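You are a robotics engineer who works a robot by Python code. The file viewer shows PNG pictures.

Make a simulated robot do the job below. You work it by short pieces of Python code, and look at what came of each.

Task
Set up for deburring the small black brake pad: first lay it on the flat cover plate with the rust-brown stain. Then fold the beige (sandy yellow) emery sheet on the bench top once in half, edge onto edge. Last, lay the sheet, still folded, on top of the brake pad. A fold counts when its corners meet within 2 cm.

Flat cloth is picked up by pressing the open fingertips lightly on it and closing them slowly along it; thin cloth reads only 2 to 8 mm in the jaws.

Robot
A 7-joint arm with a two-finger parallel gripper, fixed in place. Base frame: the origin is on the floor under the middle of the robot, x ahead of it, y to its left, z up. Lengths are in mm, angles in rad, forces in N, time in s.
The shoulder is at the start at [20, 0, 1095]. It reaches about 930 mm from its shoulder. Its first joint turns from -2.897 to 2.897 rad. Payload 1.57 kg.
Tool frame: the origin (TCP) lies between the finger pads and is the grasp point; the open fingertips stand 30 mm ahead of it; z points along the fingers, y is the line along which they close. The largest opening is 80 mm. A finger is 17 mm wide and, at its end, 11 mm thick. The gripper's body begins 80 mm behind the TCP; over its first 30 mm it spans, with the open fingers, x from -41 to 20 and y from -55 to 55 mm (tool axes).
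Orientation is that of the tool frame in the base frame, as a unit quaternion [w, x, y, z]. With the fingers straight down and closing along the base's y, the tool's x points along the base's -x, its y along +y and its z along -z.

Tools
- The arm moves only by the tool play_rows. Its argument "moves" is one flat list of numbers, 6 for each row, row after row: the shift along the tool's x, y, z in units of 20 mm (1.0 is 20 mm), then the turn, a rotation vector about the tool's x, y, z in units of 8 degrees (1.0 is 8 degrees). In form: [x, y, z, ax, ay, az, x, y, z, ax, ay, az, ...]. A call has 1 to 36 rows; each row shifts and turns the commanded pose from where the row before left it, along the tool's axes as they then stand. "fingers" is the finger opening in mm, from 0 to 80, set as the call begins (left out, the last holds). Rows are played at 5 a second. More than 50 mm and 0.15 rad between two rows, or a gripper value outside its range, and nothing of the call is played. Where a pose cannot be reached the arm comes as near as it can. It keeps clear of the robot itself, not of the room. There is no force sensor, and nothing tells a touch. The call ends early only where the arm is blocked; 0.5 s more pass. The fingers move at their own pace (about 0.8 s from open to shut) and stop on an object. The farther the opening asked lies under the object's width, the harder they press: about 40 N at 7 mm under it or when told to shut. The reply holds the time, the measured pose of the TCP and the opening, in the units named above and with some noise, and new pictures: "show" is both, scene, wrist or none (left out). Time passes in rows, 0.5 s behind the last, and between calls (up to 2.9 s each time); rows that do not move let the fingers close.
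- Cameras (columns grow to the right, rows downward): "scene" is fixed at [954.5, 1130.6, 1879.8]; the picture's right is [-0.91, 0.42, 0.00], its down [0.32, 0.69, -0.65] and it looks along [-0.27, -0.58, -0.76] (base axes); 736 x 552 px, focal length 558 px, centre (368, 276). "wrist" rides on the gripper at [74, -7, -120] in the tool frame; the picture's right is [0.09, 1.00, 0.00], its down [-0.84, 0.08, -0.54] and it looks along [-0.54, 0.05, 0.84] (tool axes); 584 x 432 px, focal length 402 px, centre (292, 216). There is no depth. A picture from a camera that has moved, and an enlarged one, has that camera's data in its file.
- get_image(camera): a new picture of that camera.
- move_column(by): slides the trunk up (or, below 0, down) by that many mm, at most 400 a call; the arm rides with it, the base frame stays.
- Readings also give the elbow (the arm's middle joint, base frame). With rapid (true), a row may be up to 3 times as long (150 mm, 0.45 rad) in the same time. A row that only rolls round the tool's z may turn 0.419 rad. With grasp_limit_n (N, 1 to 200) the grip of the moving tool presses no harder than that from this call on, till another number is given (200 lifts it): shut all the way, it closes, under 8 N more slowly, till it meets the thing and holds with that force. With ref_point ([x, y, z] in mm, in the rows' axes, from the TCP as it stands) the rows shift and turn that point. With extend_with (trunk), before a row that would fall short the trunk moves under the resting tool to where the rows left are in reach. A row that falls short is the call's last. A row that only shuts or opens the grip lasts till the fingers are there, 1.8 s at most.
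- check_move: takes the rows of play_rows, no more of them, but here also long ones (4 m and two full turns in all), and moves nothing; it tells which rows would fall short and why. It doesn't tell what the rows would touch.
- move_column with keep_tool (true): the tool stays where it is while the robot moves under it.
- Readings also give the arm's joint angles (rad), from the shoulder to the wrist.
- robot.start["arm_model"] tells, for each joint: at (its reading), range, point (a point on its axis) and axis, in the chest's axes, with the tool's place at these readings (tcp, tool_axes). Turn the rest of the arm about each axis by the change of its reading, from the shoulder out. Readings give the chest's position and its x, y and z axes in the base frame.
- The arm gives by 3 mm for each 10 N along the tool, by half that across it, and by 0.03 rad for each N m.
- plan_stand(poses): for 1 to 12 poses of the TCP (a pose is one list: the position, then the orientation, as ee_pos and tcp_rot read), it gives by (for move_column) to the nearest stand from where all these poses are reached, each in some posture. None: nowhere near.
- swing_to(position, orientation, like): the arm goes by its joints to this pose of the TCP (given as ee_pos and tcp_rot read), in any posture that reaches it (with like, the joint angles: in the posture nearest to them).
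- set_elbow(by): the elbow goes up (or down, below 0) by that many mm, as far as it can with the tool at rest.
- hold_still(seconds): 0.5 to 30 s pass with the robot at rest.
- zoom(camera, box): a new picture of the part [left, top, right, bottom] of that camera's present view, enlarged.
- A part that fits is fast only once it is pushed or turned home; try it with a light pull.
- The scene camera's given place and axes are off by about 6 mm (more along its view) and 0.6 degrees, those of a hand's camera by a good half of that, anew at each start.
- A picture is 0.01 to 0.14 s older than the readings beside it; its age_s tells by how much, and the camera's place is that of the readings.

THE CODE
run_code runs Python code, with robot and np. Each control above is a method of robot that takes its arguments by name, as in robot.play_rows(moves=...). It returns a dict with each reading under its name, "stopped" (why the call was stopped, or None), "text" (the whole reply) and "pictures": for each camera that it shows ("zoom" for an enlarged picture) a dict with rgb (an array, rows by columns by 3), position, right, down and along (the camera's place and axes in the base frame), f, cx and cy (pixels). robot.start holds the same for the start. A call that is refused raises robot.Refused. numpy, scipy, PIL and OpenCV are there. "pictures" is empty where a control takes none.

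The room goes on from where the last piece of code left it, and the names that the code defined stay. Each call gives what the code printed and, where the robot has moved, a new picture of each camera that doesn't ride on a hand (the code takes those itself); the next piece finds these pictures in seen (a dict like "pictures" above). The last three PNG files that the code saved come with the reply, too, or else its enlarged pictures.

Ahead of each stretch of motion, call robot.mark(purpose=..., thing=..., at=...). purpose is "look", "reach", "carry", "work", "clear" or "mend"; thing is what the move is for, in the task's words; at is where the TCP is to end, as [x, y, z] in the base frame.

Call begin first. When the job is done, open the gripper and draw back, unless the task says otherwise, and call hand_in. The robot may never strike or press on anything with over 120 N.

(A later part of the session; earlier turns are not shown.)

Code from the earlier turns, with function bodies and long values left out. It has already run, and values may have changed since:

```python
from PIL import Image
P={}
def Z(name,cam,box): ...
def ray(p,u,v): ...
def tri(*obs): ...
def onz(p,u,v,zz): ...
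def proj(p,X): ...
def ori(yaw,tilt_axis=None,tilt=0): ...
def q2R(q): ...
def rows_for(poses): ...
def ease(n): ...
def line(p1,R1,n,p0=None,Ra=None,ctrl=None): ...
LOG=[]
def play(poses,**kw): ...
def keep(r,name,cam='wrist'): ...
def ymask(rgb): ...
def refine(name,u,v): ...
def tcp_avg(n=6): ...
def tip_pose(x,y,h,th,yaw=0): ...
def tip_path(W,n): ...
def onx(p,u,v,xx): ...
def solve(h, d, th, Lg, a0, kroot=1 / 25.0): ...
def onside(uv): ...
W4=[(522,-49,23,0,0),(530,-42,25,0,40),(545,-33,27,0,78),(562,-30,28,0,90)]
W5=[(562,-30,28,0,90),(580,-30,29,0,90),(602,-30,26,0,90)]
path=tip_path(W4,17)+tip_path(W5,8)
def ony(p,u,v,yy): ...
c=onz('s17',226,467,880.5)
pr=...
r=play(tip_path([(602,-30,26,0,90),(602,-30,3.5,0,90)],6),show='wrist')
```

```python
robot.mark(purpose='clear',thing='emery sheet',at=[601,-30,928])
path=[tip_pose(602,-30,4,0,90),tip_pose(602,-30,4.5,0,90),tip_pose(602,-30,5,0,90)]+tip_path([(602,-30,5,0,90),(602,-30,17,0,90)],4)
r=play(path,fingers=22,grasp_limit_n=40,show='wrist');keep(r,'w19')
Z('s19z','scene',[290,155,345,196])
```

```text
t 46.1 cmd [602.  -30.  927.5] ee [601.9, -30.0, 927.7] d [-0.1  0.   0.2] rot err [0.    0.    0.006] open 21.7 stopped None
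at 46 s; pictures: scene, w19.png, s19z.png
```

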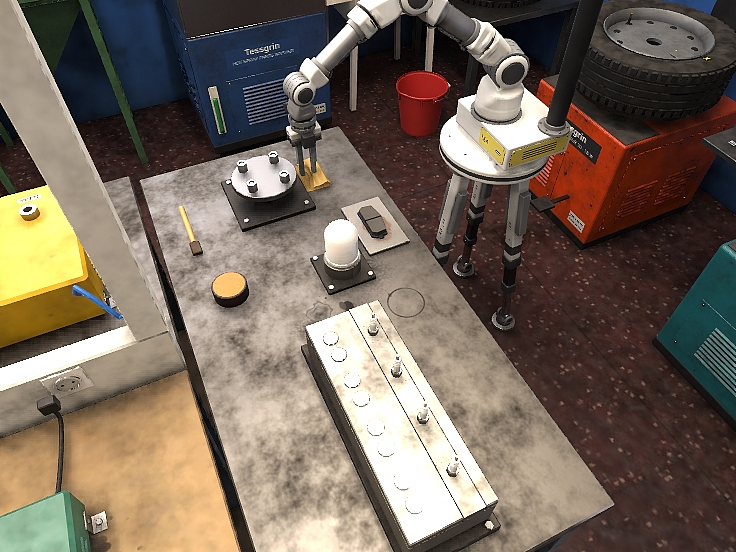

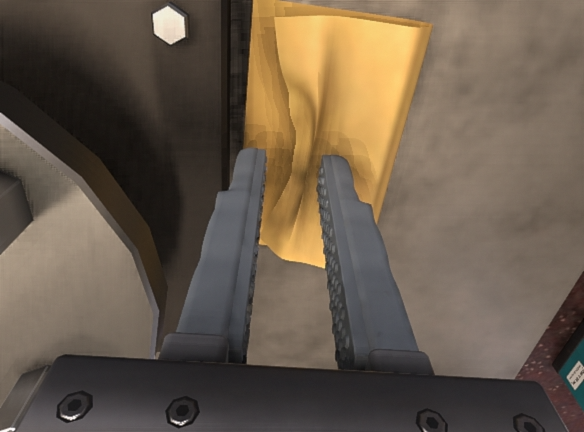

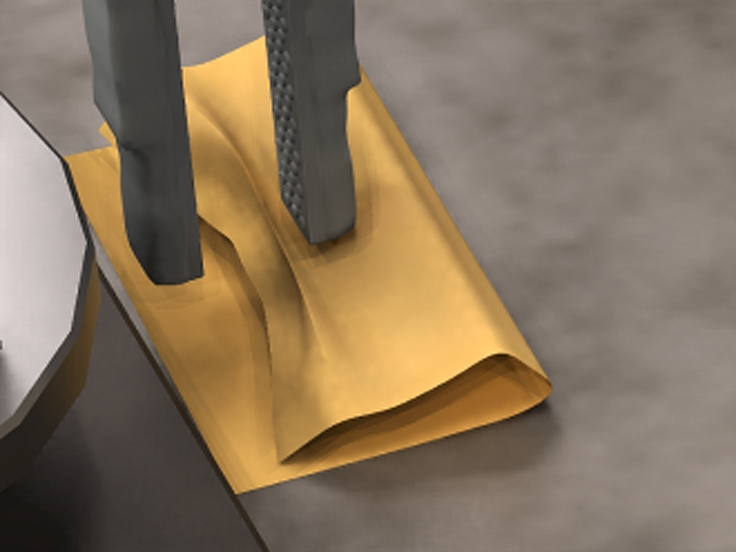

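```python
Z('w19z','wrist',[220,0,450,280]);Z('s19zz','scene',[298,165,338,195])
c=onz('s19z',236,493,880.5);print(c)
pr=np.array([ony('s19z',*uv,c[1]+2) for uv in [(236,493),(350,463),(450,438),(510,418),(545,402),(552,388),(530,368),(505,353),(480,360),(440,385),(390,407),(335,424),(305,442),(281,462)]])
print(pr,np.r_[0,np.cumsum(np.linalg.norm(np.diff(pr,axis=0),axis=1))].round(1))
```

```text
[616.   27.2 880.5]
[[616.6  29.2 882.3]
 [592.1  29.2 881.1]
 [570.4  29.2 879.8]
 [557.2  29.2 880.2]
 [549.4  29.2 881.6]
 [547.7  29.2 884.7]
 [552.2  29.2 891.6]
 [557.3  29.2 897.3]
 [562.7  29.2 897.4]
 [571.6  29.2 894.1]
 [582.6  29.2 892.4]
 [594.5  29.2 892.2]
 [601.1  29.2 890. ]
 [606.5  29.2 886.7]] [  0.   24.5  46.3  59.5  67.4  70.9  79.2  86.8  92.2 101.7 112.8 124.7
 131.7 138. ]
at 46 s; pictures: w19z.png, s19zz.png
```

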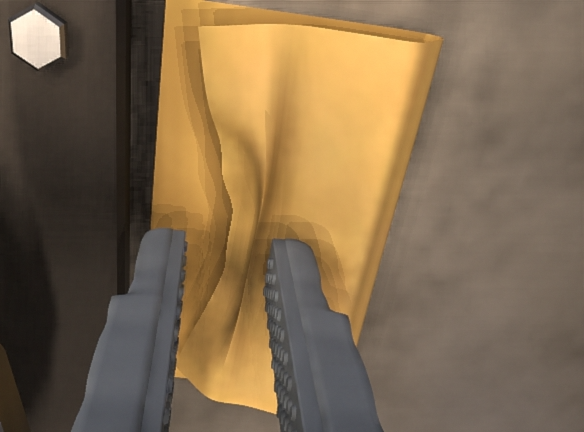

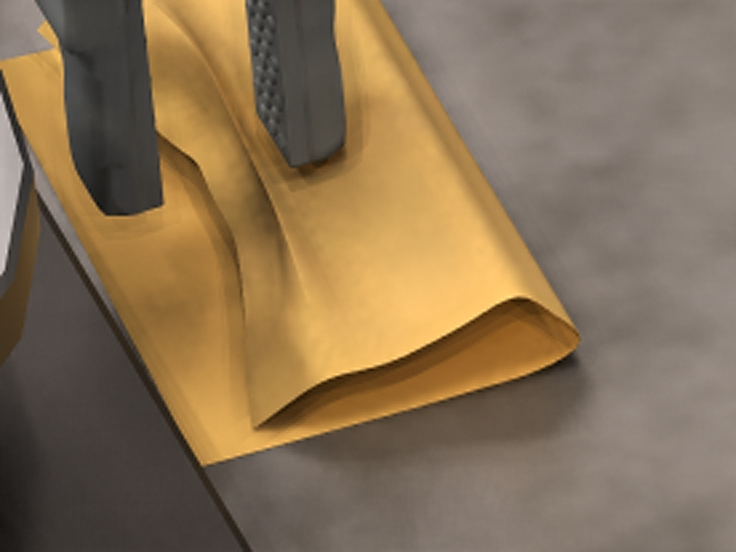

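```python
robot.mark(purpose='clear',thing='emery sheet',at=[592,-30,952])
r=play(tip_path([(602,-30,17,0,90),(601,-30,30,0,90),(592,-30,42,0,90)],5),show='wrist');keep(r,'w20')
Z('s20z','scene',[290,155,345,196]);Z('w20z','wrist',[200,0,430,260])
```

```text
t 47.5 cmd [592.  -30.  952.5] ee [592.5, -30.3, 952.7] d [ 0.5 -0.3  0.2] rot err [0.    0.    0.006] open 21.7 stopped None
at 48 s; pictures: scene, w20.png, s20z.png, w20z.png
```

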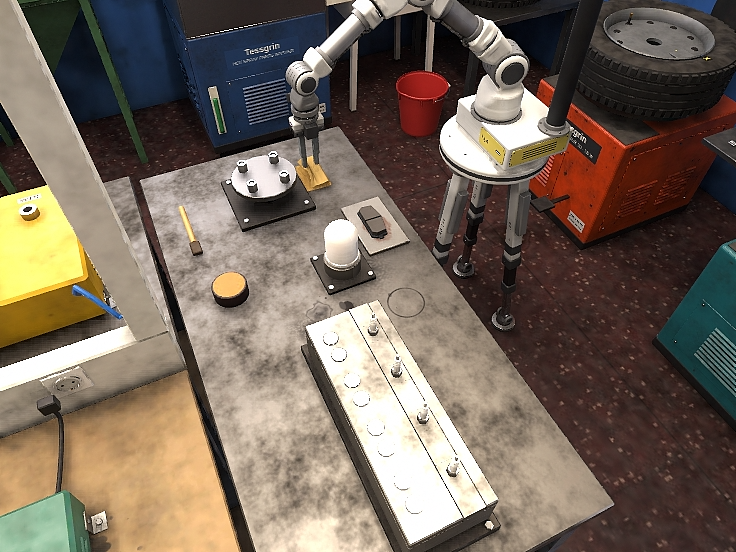

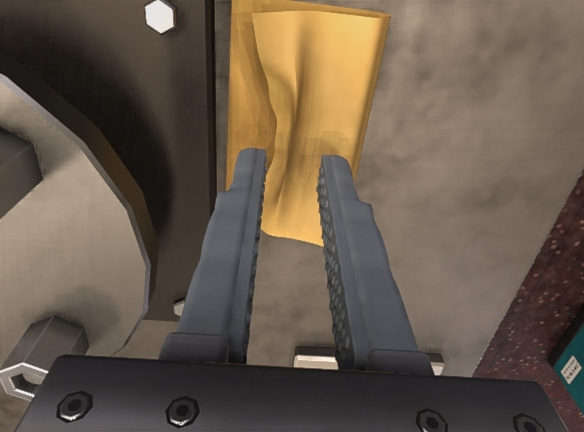

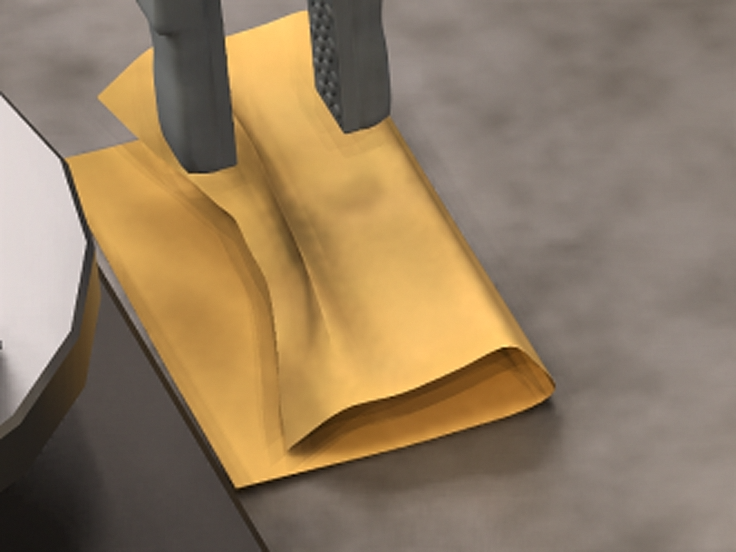

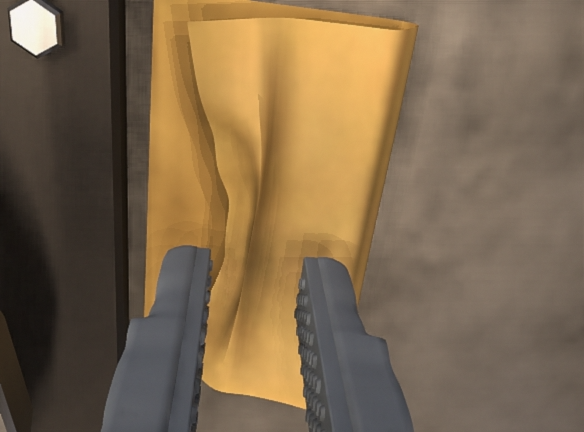

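```python
# shift the scene camera so that it agrees with the wrist camera near the sheet
ee=np.array(LOG[-1][2]['ee_pos'])
def sfix(name):
    p=dict(P[name]);p['position']=np.array(p['position'])+SOFF;return p
SOFF=np.array([10.5,-2.5,0])
print('check',onz(sfix('s7'),166,181,880.5),onz('w7',256,231,880.5),onz(sfix('s7'),390,255,880.5),onz('w7',586,43,880.5))
s=sfix('s20z')
print('-y top',tri((s,97,97),('w20z',189,22)),'-y bottom',onz(s,67,157,880.5),onz('w20z',155,0,880.5))
print('+y bottom',onz(s,237,488,880.5))
c=onz(s,237,488,880.5)
for dy in (0,3,6): print('+y top',ony(s,288,451,c[1]+dy))
print('ridge mid',tri((s,235,217),('w20z',228,200)))
print('crease',onz('w20z',417,24,886),onz('w20z',361,300,886),onz(s,555,388,886),onz(s,392,118,886))
print('loop top',ony(s,510,347,c[1]+4),tri((s,305,12),('w20z',400,30)))
```

```text
check [584.  -76.  880.5] [584.1 -77.8 880.5] [473.1  64.9 880.5] [472.3  59.1 880.5]
-y top (array([613.3, -83.7, 898.1]), [0.6, 0.6]) -y bottom [620.3 -89.6 880.5] [622.9 -85.8 880.5]
+y bottom [625.7  23.4 880.5]
+y top [614.3  23.4 886. ]
+y top [615.2  26.4 888.7]
+y top [616.2  29.4 891.4]
ridge mid (array([600.6, -39.9, 894.3]), [0.2, 0.2])
crease [556.5 -86.7 886. ] [556.9  -8.1 886. ] [558.2  28.4 886. ] [555.8 -66.  886. ]
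loop top [566.9  27.4 899.1] (array([564.9, -86.8, 902.4]), [1.0, 1.0])
at 48 s; pictures: none, as the robot has not moved
```

```python
Z('w20a','wrist',[225,0,400,130]);Z('w20b','wrist',[230,90,370,250])
p=robot.zoom(camera='scene',box=[293,155,337,193])['pictures']['zoom'];P['s20c']=p
im=p['rgb'].astype(np.float32);g=im.mean(2);m=ymask(p['rgb'])>0
lo,hi=np.percentile(g[m],[1,99.5]);Image.fromarray(np.clip((g-lo)/(hi-lo)*255,0,255).astype(np.uint8)).save('s20c.png')
```

```text
at 48 s; pictures: w20a.png, w20b.png, s20c.png
```

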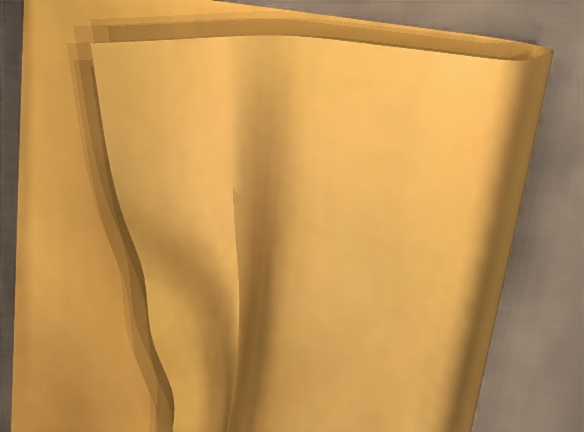

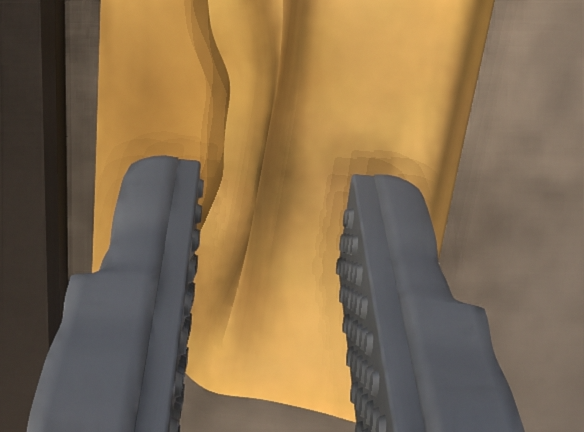

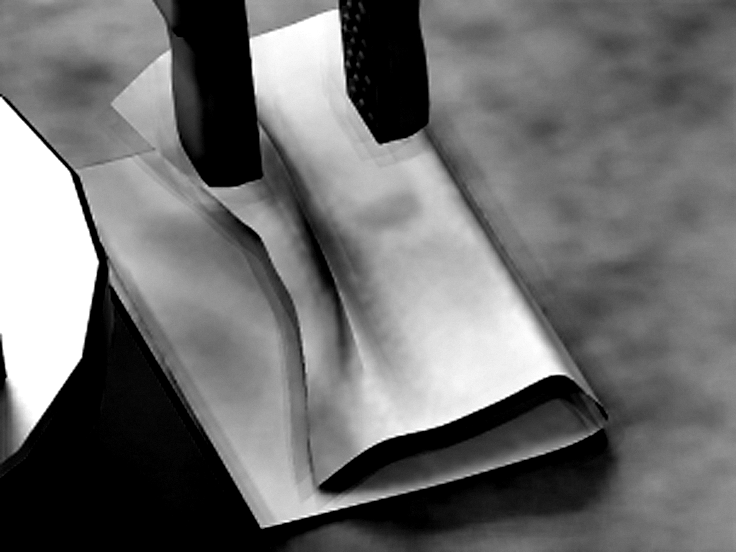

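```python
s=sfix('s20c')
def curve_match(wname,wpts,sp,spts):
    spts=np.array(spts,float);t=np.linspace(0,len(spts)-1,200);cs=np.c_[np.interp(t,range(len(spts)),spts[:,0]),np.interp(t,range(len(spts)),spts[:,1])]
    for uv in wpts:
        best=None
        for q in cs:
            o1,d1=ray(P[wname],*uv);o2,d2=ray(sp,*q);n=np.cross(d1,d2);e=abs((o1-o2)@n)/np.linalg.norm(n)
            if best is None or e<best[0]:best=(e,q)
        print(uv,best[1].round(0),tri((wname,*uv),(sp,*best[1])))
print('crest');curve_match('w20a',[(250,36),(235,190),(238,340),(226,430)],s,[(175,50),(262,125),(300,195),(340,290),(352,340),(385,438)])
print('edge');curve_match('w20a',[(92,43),(113,190),(147,300),(174,420)],s,[(111,104),(160,155),(200,190),(260,237),(295,310),(305,400),(318,488)])
for uv in [(250,36),(235,190),(238,340)]: print(onz('w20a',*uv,902))
for uv in [(505,60),(475,250),(448,420)]: print('loop top',onz('w20a',*uv,900))
```

```text
crest
(250, 36) [201.  73.] (array([594.5, -85.9, 897.6]), [0.1, 0.1])
(235, 190) [225.  93.] (array([595. , -70. , 904.2]), [0.0, 0.0])
(238, 340) [268. 136.] (array([593. , -52.5, 905.9]), [0.0, 0.0])
(226, 430) [289. 175.] (array([593.4, -40.5, 905.5]), [0.0, 0.0])
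edge
(92, 43) [115. 109.] (array([613.1, -83.5, 896.9]), [0.0, 0.0])
(113, 190) [161. 156.] (array([610. , -67.1, 896.3]), [0.0, 0.0])
(147, 300) [212. 199.] (array([605. , -53.3, 894.3]), [0.0, 0.0])
(174, 420) [318. 488.] (array([600.6, -19.5, 847.3]), [0.0, 0.0])
[594.7 -86.4 902. ]
[594.9 -69.6 902. ]
[592.8 -51.3 902. ]
loop top [564.7 -86.3 900. ]
loop top [564.1 -64.7 900. ]
loop top [563.5 -42.4 900. ]
at 48 s; pictures: none, as the robot has not moved
```

```python
robot.mark(purpose='work',thing='emery sheet',at=[580,-63,910.5])
r=play(tip_path([(592,-30,42,0,90),(583,-54,38,0,90),(579,-63,27,0,90),(579,-63,9,0,90)],8),fingers=25)
r=play(tip_path([(579,-63,9,0,90),(580,-63,0,0,90)],3),fingers=36,show='wrist');keep(r,'w21')
Z('s21z','scene',[290,155,345,196])
```

```text
t 49.6 cmd [579.  -63.  919.5] ee [578.9, -62.0, 921.3] d [-0.1  1.   1.8] rot err [-0.003  0.    -0.003] open 24.7 stopped None
t 50.4 cmd [580.  -63.  910.5] ee [579.9, -64.0, 912.2] d [-0.1 -1.   1.7] rot err [-0.001 -0.001 -0.003] open 35.8 stopped None
at 50 s; pictures: scene, w21.png, s21z.png
```

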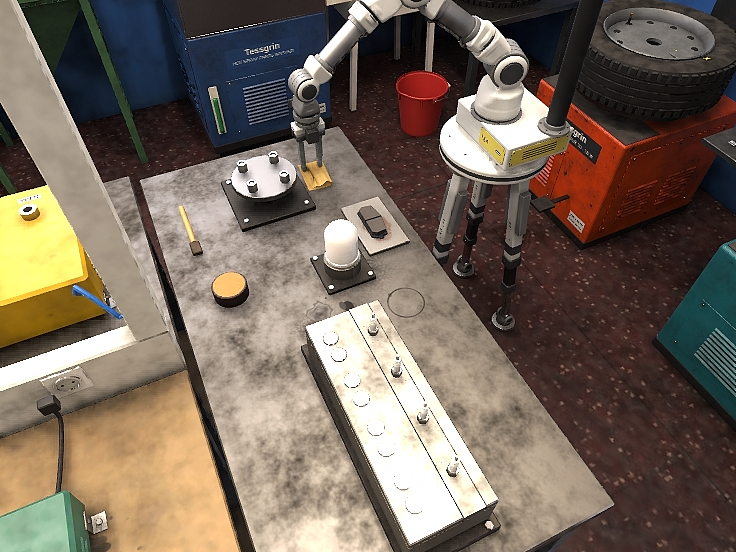

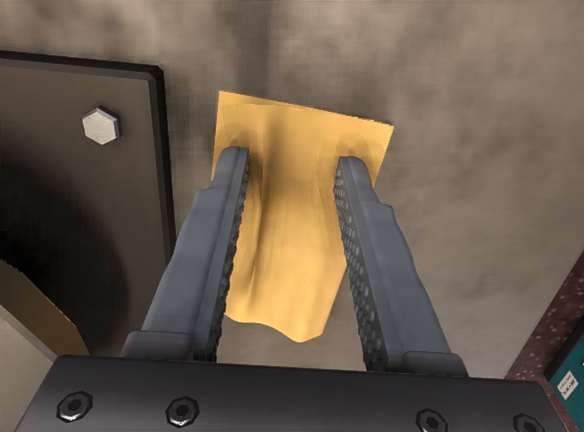

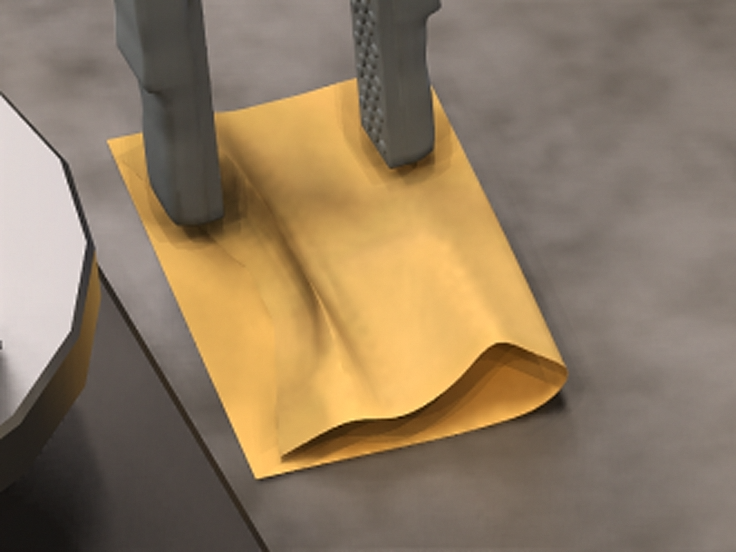

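```python
s=sfix('s21z');c=onz(s,257,479,880.5);print(c,onz(s,107,141,880.5),onz('w21',219,91,880.5),onz('w21',394,126,882))
for uv in [(281,458),(350,420),(400,416),(500,343),(567,372),(530,412)]: print(ony(s,*uv,c[1]+4))
r=play(tip_path([(580,-63,0,0,90),(580,-62,20,0,90),(580,-40,33,0,90),(579,-5,31,0,90)],8),show='wrist');keep(r,'w22')
Z('s22z','scene',[290,155,345,196])
```

```text
[621.1  22.6 880.5] [610.8 -91.  880.5] [609.8 -91.4 880.5] [541.5 -84.6 882. ]
[616.9  26.6 887.7]
[601.7  26.6 892. ]
[591.1  26.6 889.2]
[568.7  26.6 900.1]
[554.7  26.6 887.6]
[563.3  26.6 880.1]
t 52.4 cmd [579.   -5.  941.5] ee [577.5, -4.4, 941.0] d [-1.5  0.6 -0.5] rot err [-0.004  0.001 -0.003] open 35.8 stopped None
at 52 s; pictures: scene, w22.png, s22z.png
```

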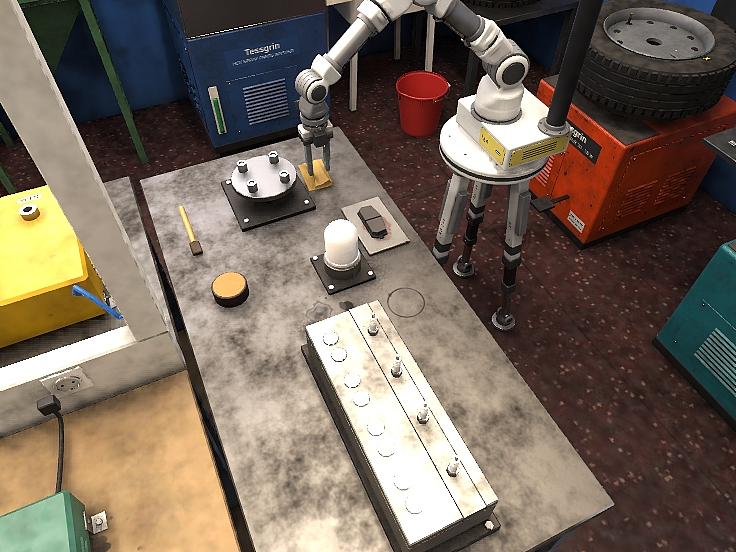

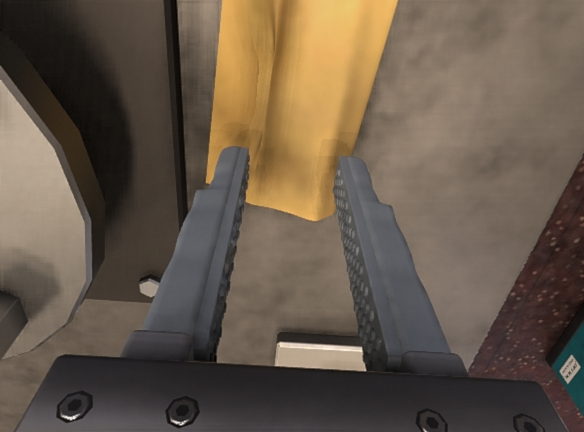

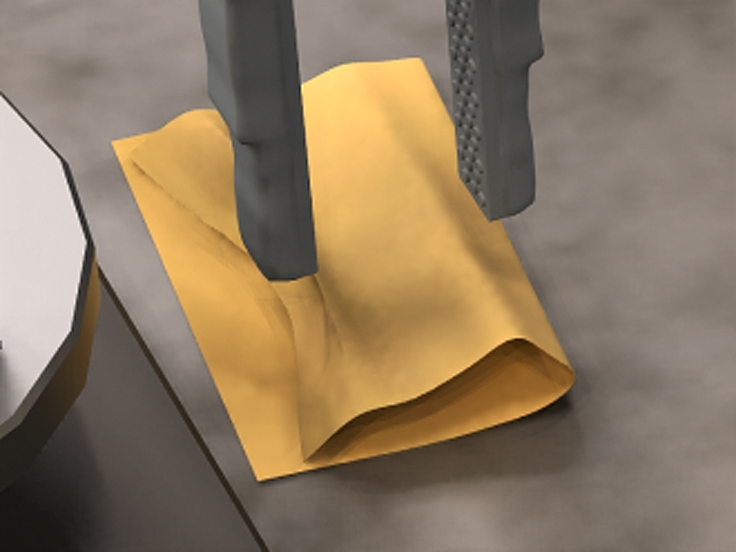

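```python
robot.mark(purpose='work',thing='emery sheet',at=[579,-2,910.5])
r=play(tip_path([(579,-5,31,0,90),(578.5,-2,24,0,90),(578.5,-2,9,0,90)],4),fingers=24)
r=play(tip_path([(578.5,-2,9,0,90),(579,-2,0,0,90)],3),fingers=32,show='wrist');keep(r,'w23')
Z('s23z','scene',[290,155,345,196])
```

```text
t 53.6 cmd [578.5  -2.  919.5] ee [577.5, -1.0, 918.6] d [-1.   1.  -0.9] rot err [-0.003  0.    -0.003] open 23.5 stopped None
t 54.6 cmd [579.   -2.  910.5] ee [580.0, -1.7, 911.2] d [1.  0.3 0.7] rot err [-0.001  0.001 -0.003] open 31.6 stopped None
at 55 s; pictures: scene, w23.png, s23z.png
```

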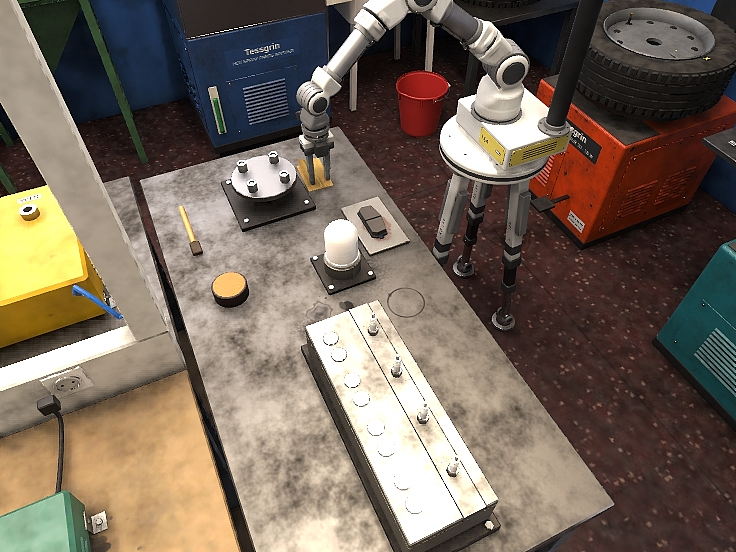

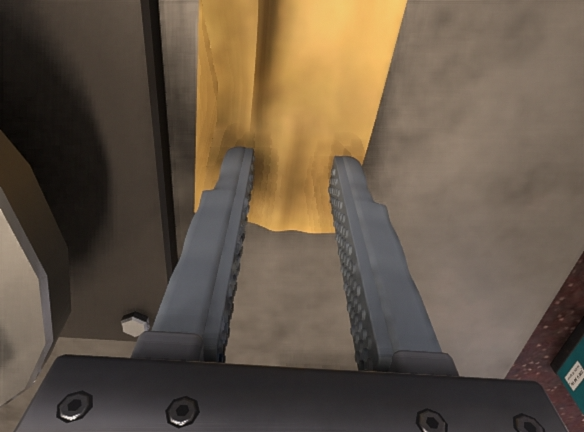

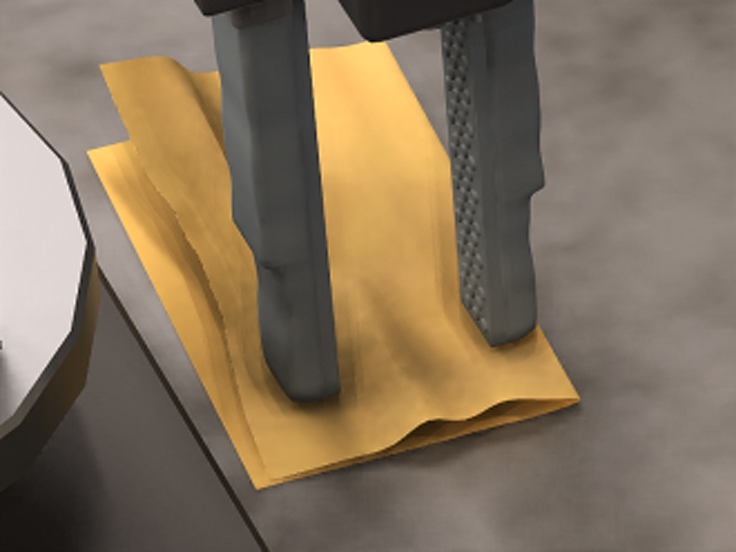

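```python
robot.mark(purpose='clear',thing='emery sheet',at=[566,-32,950])
r=play(tip_path([(579,-2,0,0,90),(579,-3,22,0,90),(574,-18,38,0,90),(566,-32,40,0,90)],8),show='wrist');keep(r,'w24')
Z('s24z','scene',[290,155,345,196]);Z('w24z','wrist',[170,0,400,260])
```

```text
t 56.6 cmd [566.  -32.  950.5] ee [566.2, -31.2, 950.9] d [0.2 0.8 0.4] rot err [-0.001 -0.001 -0.003] open 31.6 stopped None
at 57 s; pictures: scene, w24.png, s24z.png, w24z.png
```

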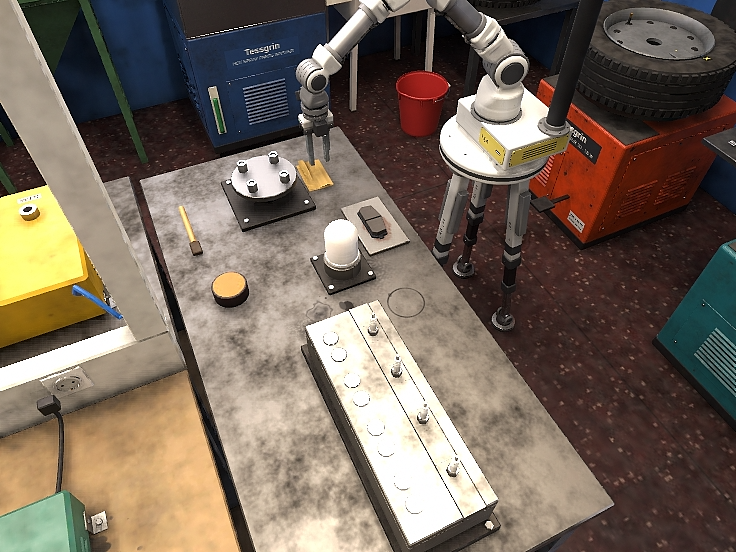

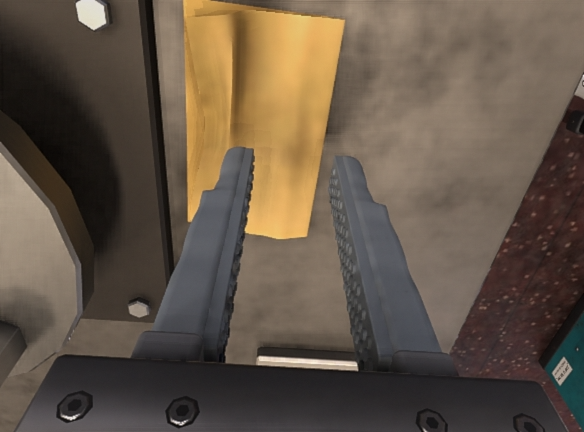

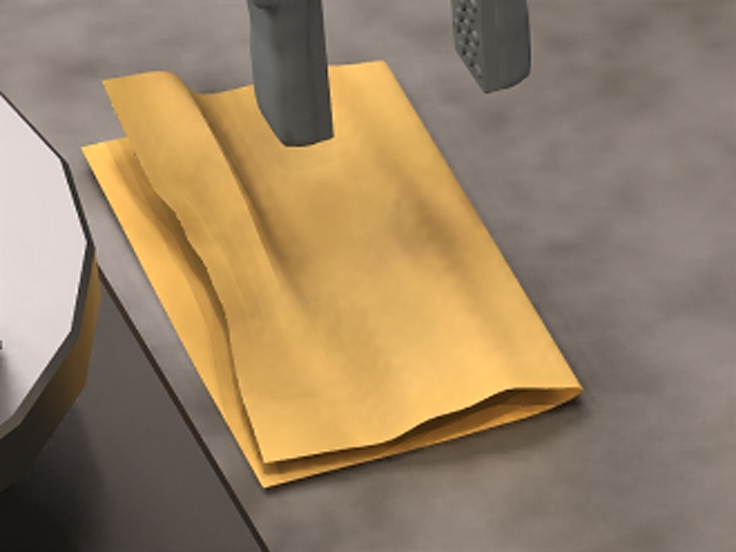

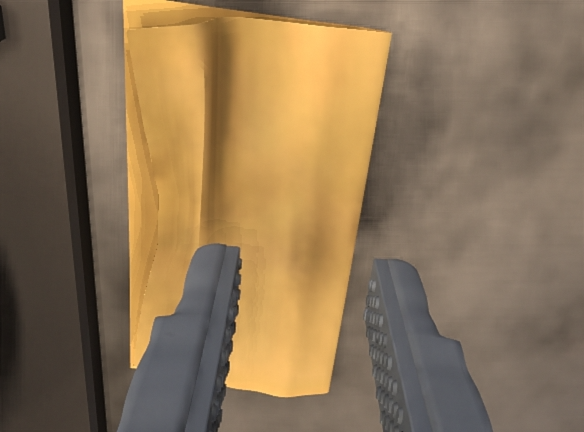

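```python
s=sfix('s24z')
print('-y top',tri((s,103,81),('w24z',128,29)),'-y bottom',onz(s,81,149,880.5),onz('w24z',124,0,880.5))
c=onz(s,265,488,880.5);print('+y bottom',c,onz('w24z',131,367,880.5))
for dy in (0,3): print('+y top',ony(s,262,463,c[1]+dy))
print('crease -y',tri((s,384,61),('w24z',391,33)),'crease +y',tri((s,583,390),('w24z',329,392)))
print('crest -y',tri((s,168,71),('w24z',200,24)),'valley',tri((s,205,95),('w24z',225,17)),'s55',tri((s,325,65),('w24z',330,28)))
print('mid edge',tri((s,172,212),('w24z',158,205)))
Z('w24a','wrist',[175,0,355,130]);Z('s24a','scene',[292,155,326,180])
```

```text
-y top (array([611.4, -84. , 901.3]), [0.7, 0.7]) -y bottom [616.7 -90.8 880.5] [616.1 -87.4 880.5]
+y bottom [620.6  25.8 880.5] [619.5  24.2 880.5]
+y top [620.7  25.8 887.1]
+y top [621.7  28.8 889.8]
crease -y (array([548.9, -86.8, 884.1]), [0.5, 0.5]) crease +y (array([551.4,  27.1, 882.2]), [0.3, 0.3])
crest -y (array([596. , -86.2, 897.3]), [1.2, 1.2]) valley (array([589.7, -86.8, 888.5]), [0.1, 0.1]) s55 (array([563.4, -86.6, 887.7]), [0.7, 0.7])
mid edge (array([609.2, -41.9, 897.2]), [3.7, 3.7])
at 57 s; pictures: w24a.png, s24a.png
```

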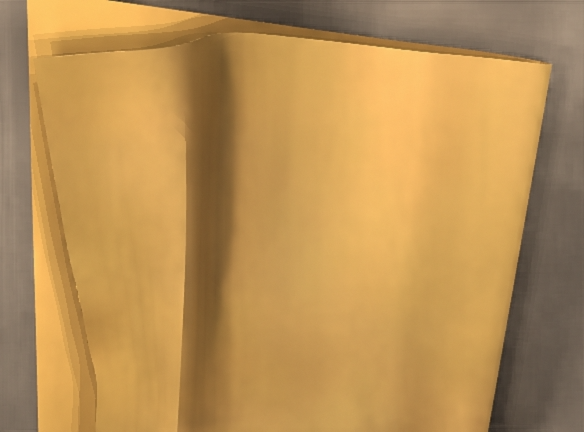

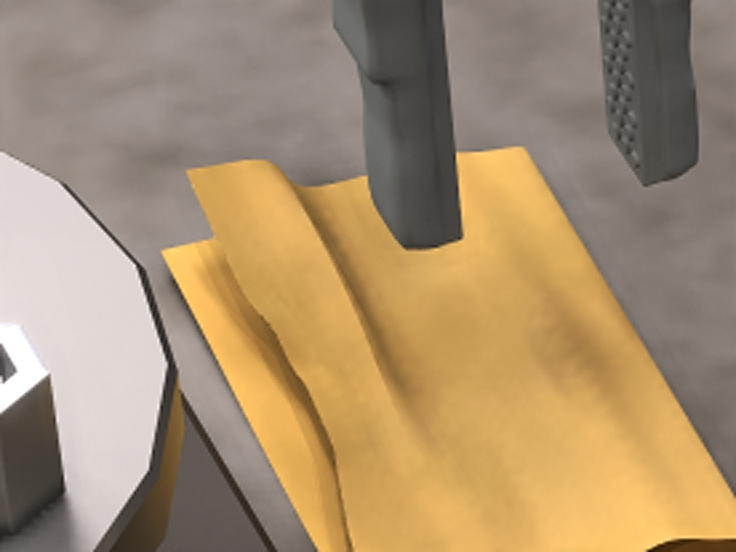

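```python
robot.mark(purpose='work',thing='emery sheet',at=[604,-67,910])
r=play(tip_path([(566,-32,40,0,90),(590,-58,38,0,90),(599,-67,26,0,90),(600,-67,11,0,90),(604,-67,-0.5,0,90)],11),fingers=0,show='wrist');keep(r,'w25')
Z('s25z','scene',[290,155,345,196])
```

```text
t 59.1 cmd [604. -67. 910.] ee [603.6, -66.4, 912.6] d [-0.4  0.6  2.6] rot err [-0.003  0.    -0.003] open 0.0 stopped None
at 59 s; pictures: scene, w25.png, s25z.png
```

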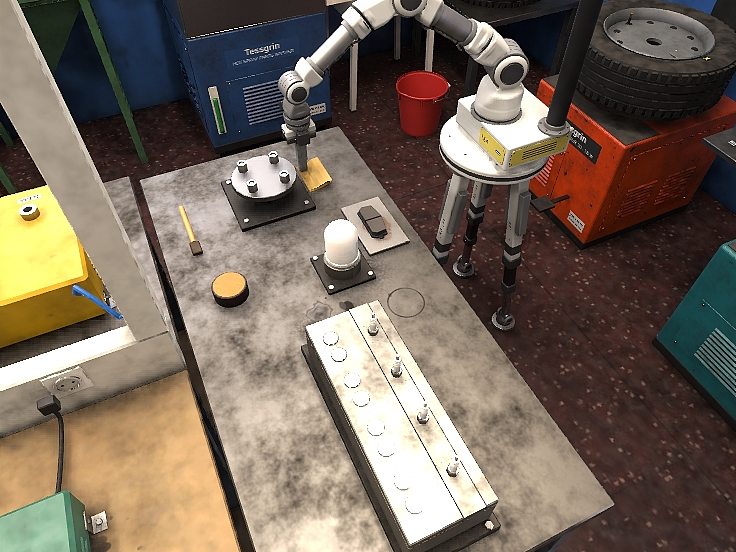

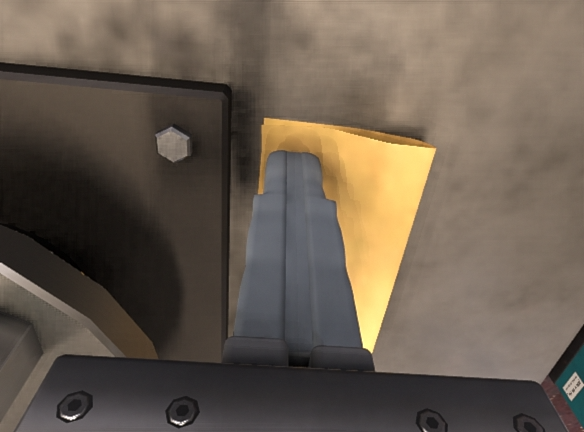

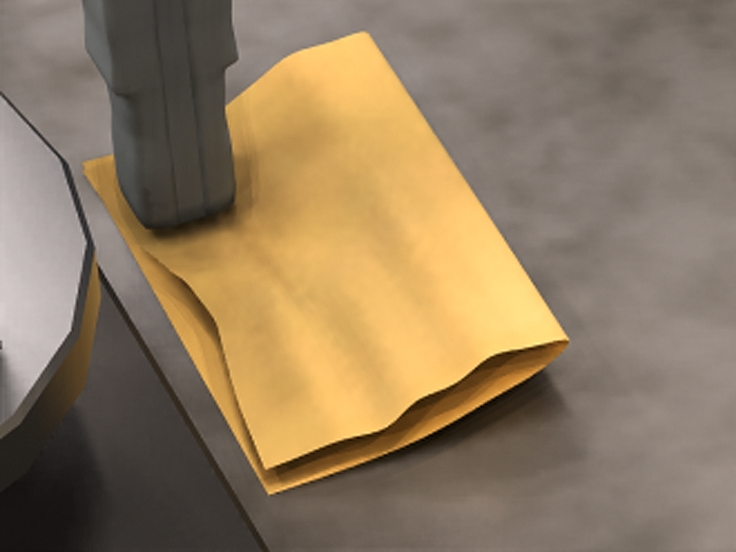

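```python
robot.mark(purpose='clear',thing='emery sheet',at=[602,-65,936])
r=play(tip_path([(604,-67,-0.5,0,90),(604,-67,14,0,90),(601,-64,27,0,90)],4))
robot.mark(purpose='reach',thing='emery sheet',at=[565,-30,947])
r=play(tip_path([(601,-64,27,0,90),(585,-48,37,0,90),(565,-30,37,0,90)],5),fingers=32,show='wrist');keep(r,'w26')
Z('s26z','scene',[290,155,345,196]);Z('w26z','wrist',[170,0,400,260])
```

```text
t 60.2 cmd [601.  -64.  937.5] ee [601.3, -64.3, 937.2] d [ 0.3 -0.3 -0.3] rot err [-0.001  0.001 -0.003] open 0.0 stopped None
t 61.7 cmd [565.  -30.  947.5] ee [564.6, -29.5, 946.9] d [-0.4  0.5 -0.6] rot err [-0.001  0.001 -0.003] open 31.9 stopped None
at 62 s; pictures: scene, w26.png, s26z.png, w26z.png
```

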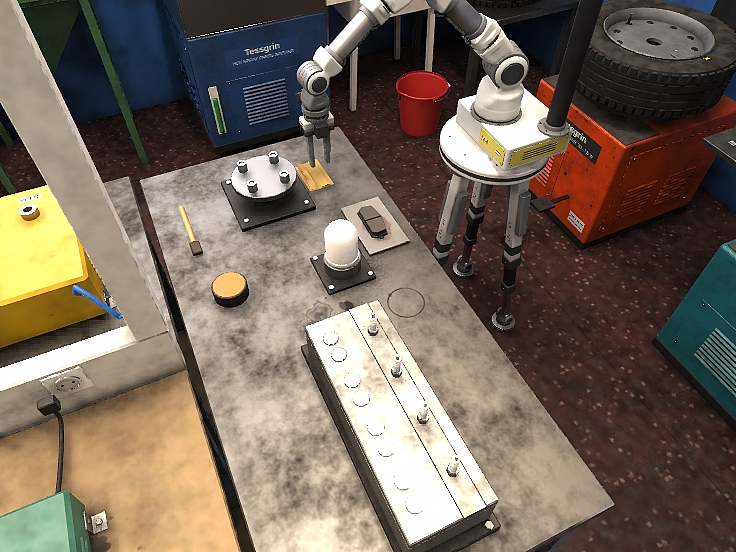

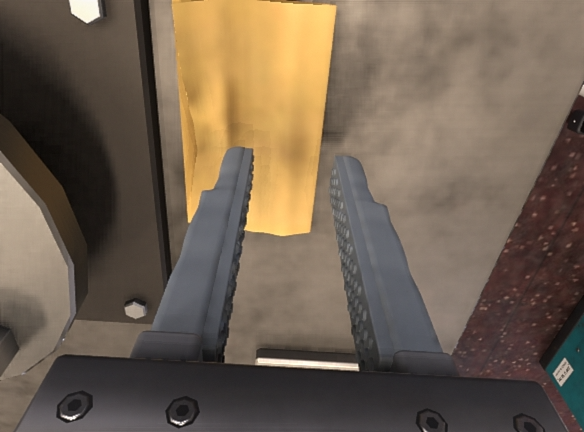

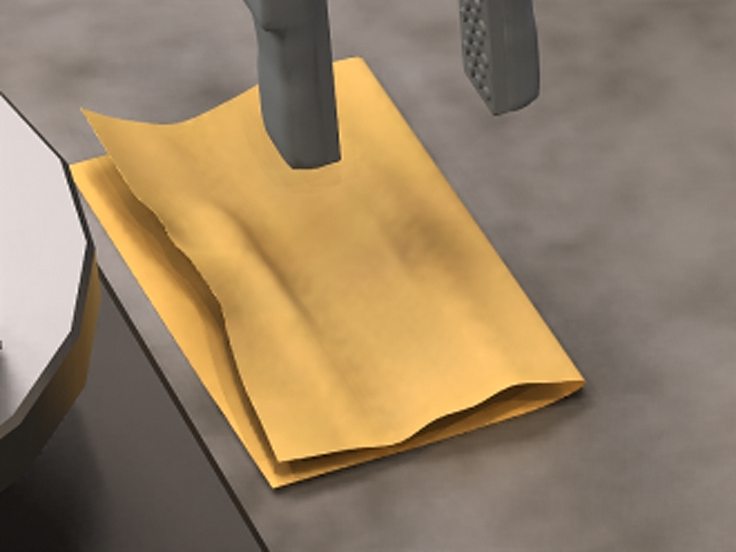

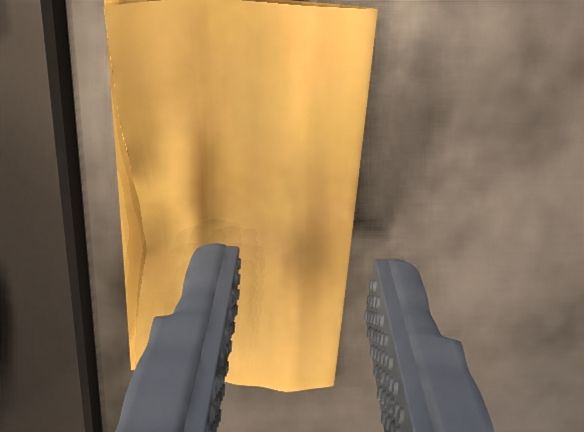

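```python
s=sfix('s26z')
t=tri((s,80,107),('w26z',106,7));b=onz(s,69,165,880.5);print('-y top',t,'-y bottom',b,np.linalg.norm(t[0]-b))
c=onz(s,274,489,880.5);print('+y bottom',c,onz('w26z',131,368,880.5))
for dy in (0,3): print('+y top',ony(s,279,461,c[1]+dy))
print('crease -y',tri((s,359,57),('w26z',377,9)),'crease +y',tri((s,585,381),('w26z',334,386)))
for uv in [(80,107),(125,120),(170,124),(215,107),(255,86),(335,60),(359,57)]: print(ony(s,*uv,t[0][1]))
for uv in [(279,461),(340,452),(398,443),(440,418),(480,402),(517,383),(585,381),(540,408)]: print(ony(s,*uv,c[1]+1))
```

```text
-y top (array([616.6, -83.7, 896.4]), [1.2, 1.2]) -y bottom [620.8 -86.9 880.5] 16.753805537847178
+y bottom [619.1  26.8 880.5] [618.2  27.1 880.5]
+y top [617.4  26.8 887.2]
+y top [618.4  29.8 889.9]
crease -y (array([553.5, -87.9, 885.9]), [0.9, 0.9]) crease +y (array([550.1,  25.9, 883.3]), [0.6, 0.6])
[617.8 -83.7 897. ]
[608.5 -83.7 890.5]
[598.8 -83.7 886.2]
[588.7 -83.7 887.2]
[579.4 -83.7 889.7]
[561.3 -83.7 890.5]
[555.9 -83.7 889.5]
[617.8  27.8 888.1]
[604.8  27.8 885.7]
[592.4  27.8 883.5]
[583.1  27.8 886.7]
[574.3  27.8 887.7]
[566.1  27.8 889.7]
[551.4  27.8 884.9]
[561.5  27.8 881.5]
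at 62 s; pictures: none, as the robot has not moved
```

```python
Z('w26a','wrist',[135,40,275,200])
for uv in [(112,100),(120,200),(125,280),(131,368)]: print('lower edge',onz('w26z',*uv,880.5))
for uv in [(68,100),(78,200),(88,320)]: print('stop foot',onz('w26z',*uv,879))
for uv in [(52,100),(64,200),(76,320)]: print('stop top',onz('w26z',*uv,889))
print('top edge');curve_match('w26z',[(116,110),(135,185),(146,245),(141,300)],s,[(80,107),(130,190),(160,218),(175,245),(218,297),(228,335),(240,380),(279,461)])
print('disc',[onz('w26',*uv,925) for uv in [(75,265),(55,200),(30,150)]],[onz('w26',*uv,935) for uv in [(75,265),(55,200),(30,150)]])
```

```text
lower edge [619.3 -59.2 880.5]
lower edge [618.7 -31.6 880.5]
lower edge [618.6  -5.9 880.5]
lower edge [618.2  27.1 880.5]
stop foot [631.5 -57.8 879. ]
stop foot [631.3 -29.9 879. ]
stop foot [631.6  10.5 879. ]
stop top [632.4 -59.8 889. ]
stop top [632.  -33.4 889. ]
stop top [632.1   4.9 889. ]
top edge
(116, 110) [134. 194.] (array([615.7, -59.4, 891.3]), [0.0, 0.0])
(135, 185) [184. 255.] (array([612.4, -39.4, 888.7]), [0.1, 0.1])
(146, 245) [227. 332.] (array([611.1, -19.4, 883.1]), [0.0, 0.0])
(141, 300) [252. 404.] (array([6.138e+02, 7.000e-01, 8.806e+02]), [0.0, 0.0])
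disc [array([660.1,  25.4, 925. ]), array([661.5,  -9.3, 925. ]), array([666. , -31.2, 925. ])] [array([653.9,  16.5, 935. ]), array([655.2, -15.8, 935. ]), array([659.4, -36.1, 935. ])]
at 62 s; pictures: w26a.png
```

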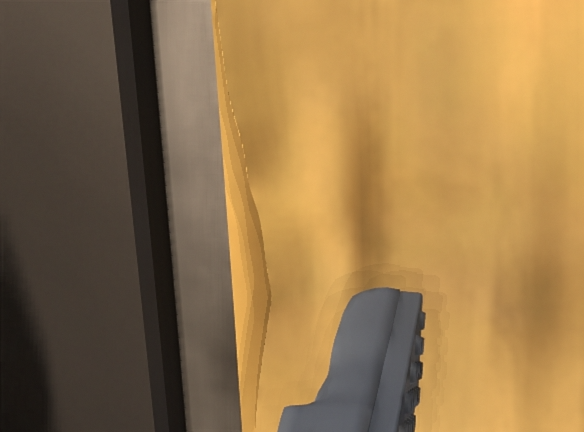

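```python
robot.mark(purpose='reach',thing='emery sheet',at=[603.8,-36,908.7])
r=play(tip_path([(565,-30,37,0,90),(594,-35,32,-2,90),(602.5,-36,18,-2.5,90),(602.5,-36,5,-2.5,90)],8)+tip_path([(602.5,-36,5,-2.5,90),(602.5,-36,-1.8,-2.5,90)],3),fingers=27,show='wrist');keep(r,'w27')
Z('s27z','scene',[290,155,345,196]);Z('w27z','wrist',[190,70,390,220])
```

```text
t 64.1 cmd [603.8 -36.  908.7] ee [603.1, -35.4, 911.4] d [-0.7  0.6  2.7] rot err [ 0.001  0.    -0.   ] open 26.9 stopped None
at 64 s; pictures: scene, w27.png, s27z.png, w27z.png
```

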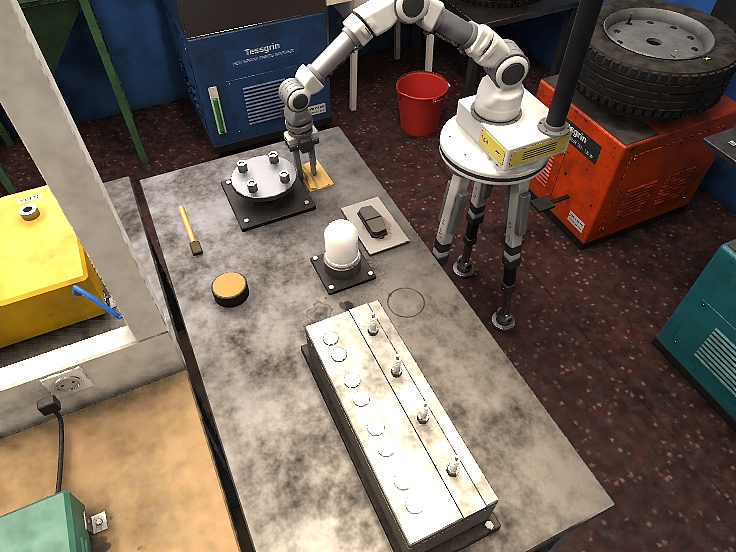

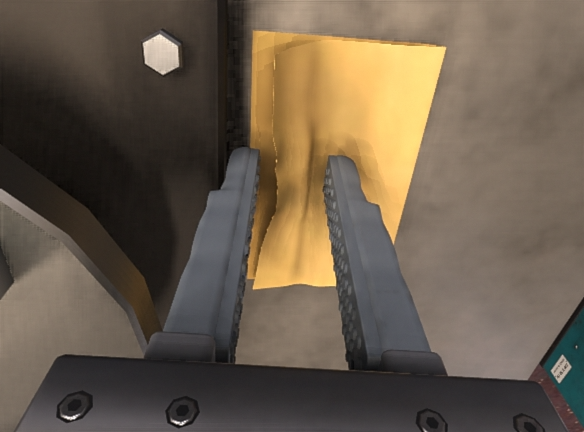

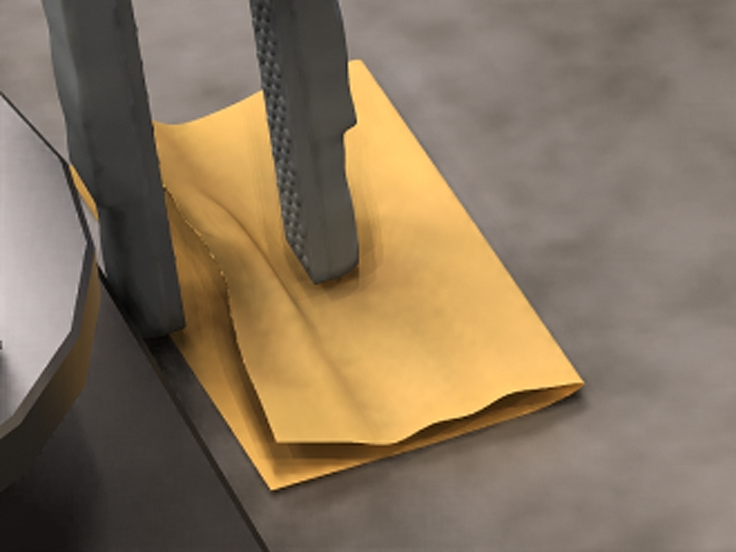

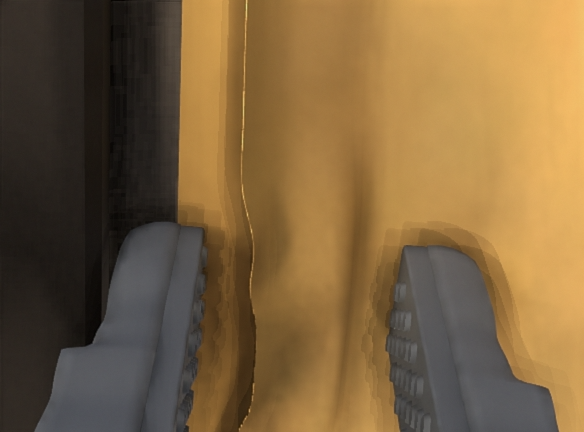

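```python
s=sfix('s27z')
print('top edge');curve_match('w27z',[(242,180),(250,240),(254,300),(255,350),(250,400)],s,[(150,150),(165,188),(195,228),(215,257),(228,285),(232,320),(245,370),(275,442)])
print('+y top',tri((s,275,442),('w27',253,289)))
for uv in [(250,240),(254,300),(255,350)]: print([onz('w27z',*uv,z_) for z_ in (888,895,902)])
Z('s27a','scene',[296,164,326,187])
```

```text
top edge
(242, 180) [150. 150.] (array([612. , -58.6, 901.8]), [0.6, 0.6])
(250, 240) [171. 196.] (array([610.9, -48.9, 896.8]), [0.0, 0.0])
(254, 300) [192. 224.] (array([609.8, -39.9, 895.6]), [0.0, 0.0])
(255, 350) [236. 334.] (array([608.2, -23.1, 878.9]), [0.0, 0.0])
(250, 400) [226. 280.] (array([609.1, -23. , 893.3]), [0.0, 0.0])
+y top (array([616.7,  24.2, 890. ]), [0.4, 0.4])
[array([610.6, -45. , 888. ]), array([610.9, -48.1, 895. ]), array([611.2, -51.2, 902. ])]
[array([609.4, -36.1, 888. ]), array([609.7, -39.6, 895. ]), array([610.1, -43.2, 902. ])]
[array([608.7, -28.2, 888. ]), array([609.1, -32.1, 895. ]), array([609.4, -36. , 902. ])]
at 64 s; pictures: s27a.png
```

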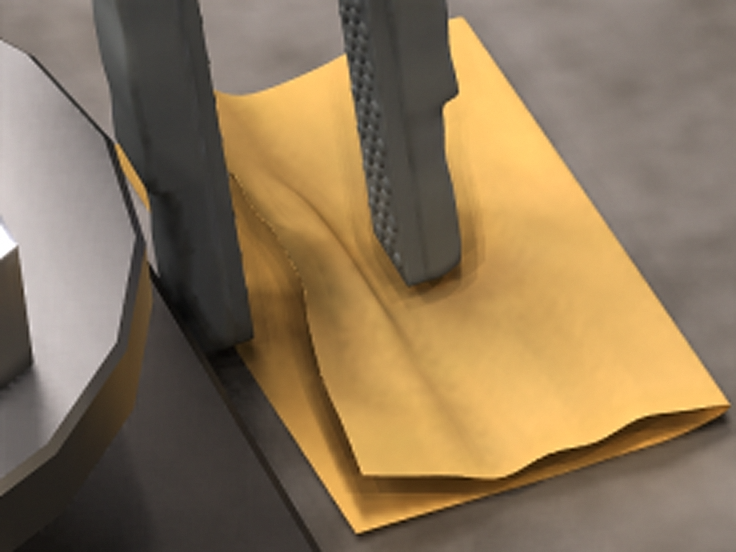

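```python
robot.mark(purpose='mend',thing='emery sheet',at=[599,-42,909])
r=play(tip_path([(602.5,-36,-1.8,-2.5,90),(602.5,-36.5,9,-2.5,90),(602,-39,19,-2,90)],4),show='wrist');keep(r,'w28')
Z('s28z','scene',[290,155,345,196]);Z('w28z','wrist',[190,0,420,220])
for uv in [(0,0)]: pass
```

```text
t 65.3 cmd [603.  -39.  929.5] ee [603.9, -38.8, 931.9] d [0.9 0.2 2.4] rot err [-0.003  0.001  0.   ] open 27.0 stopped None
at 65 s; pictures: scene, w28.png, s28z.png, w28z.png
```

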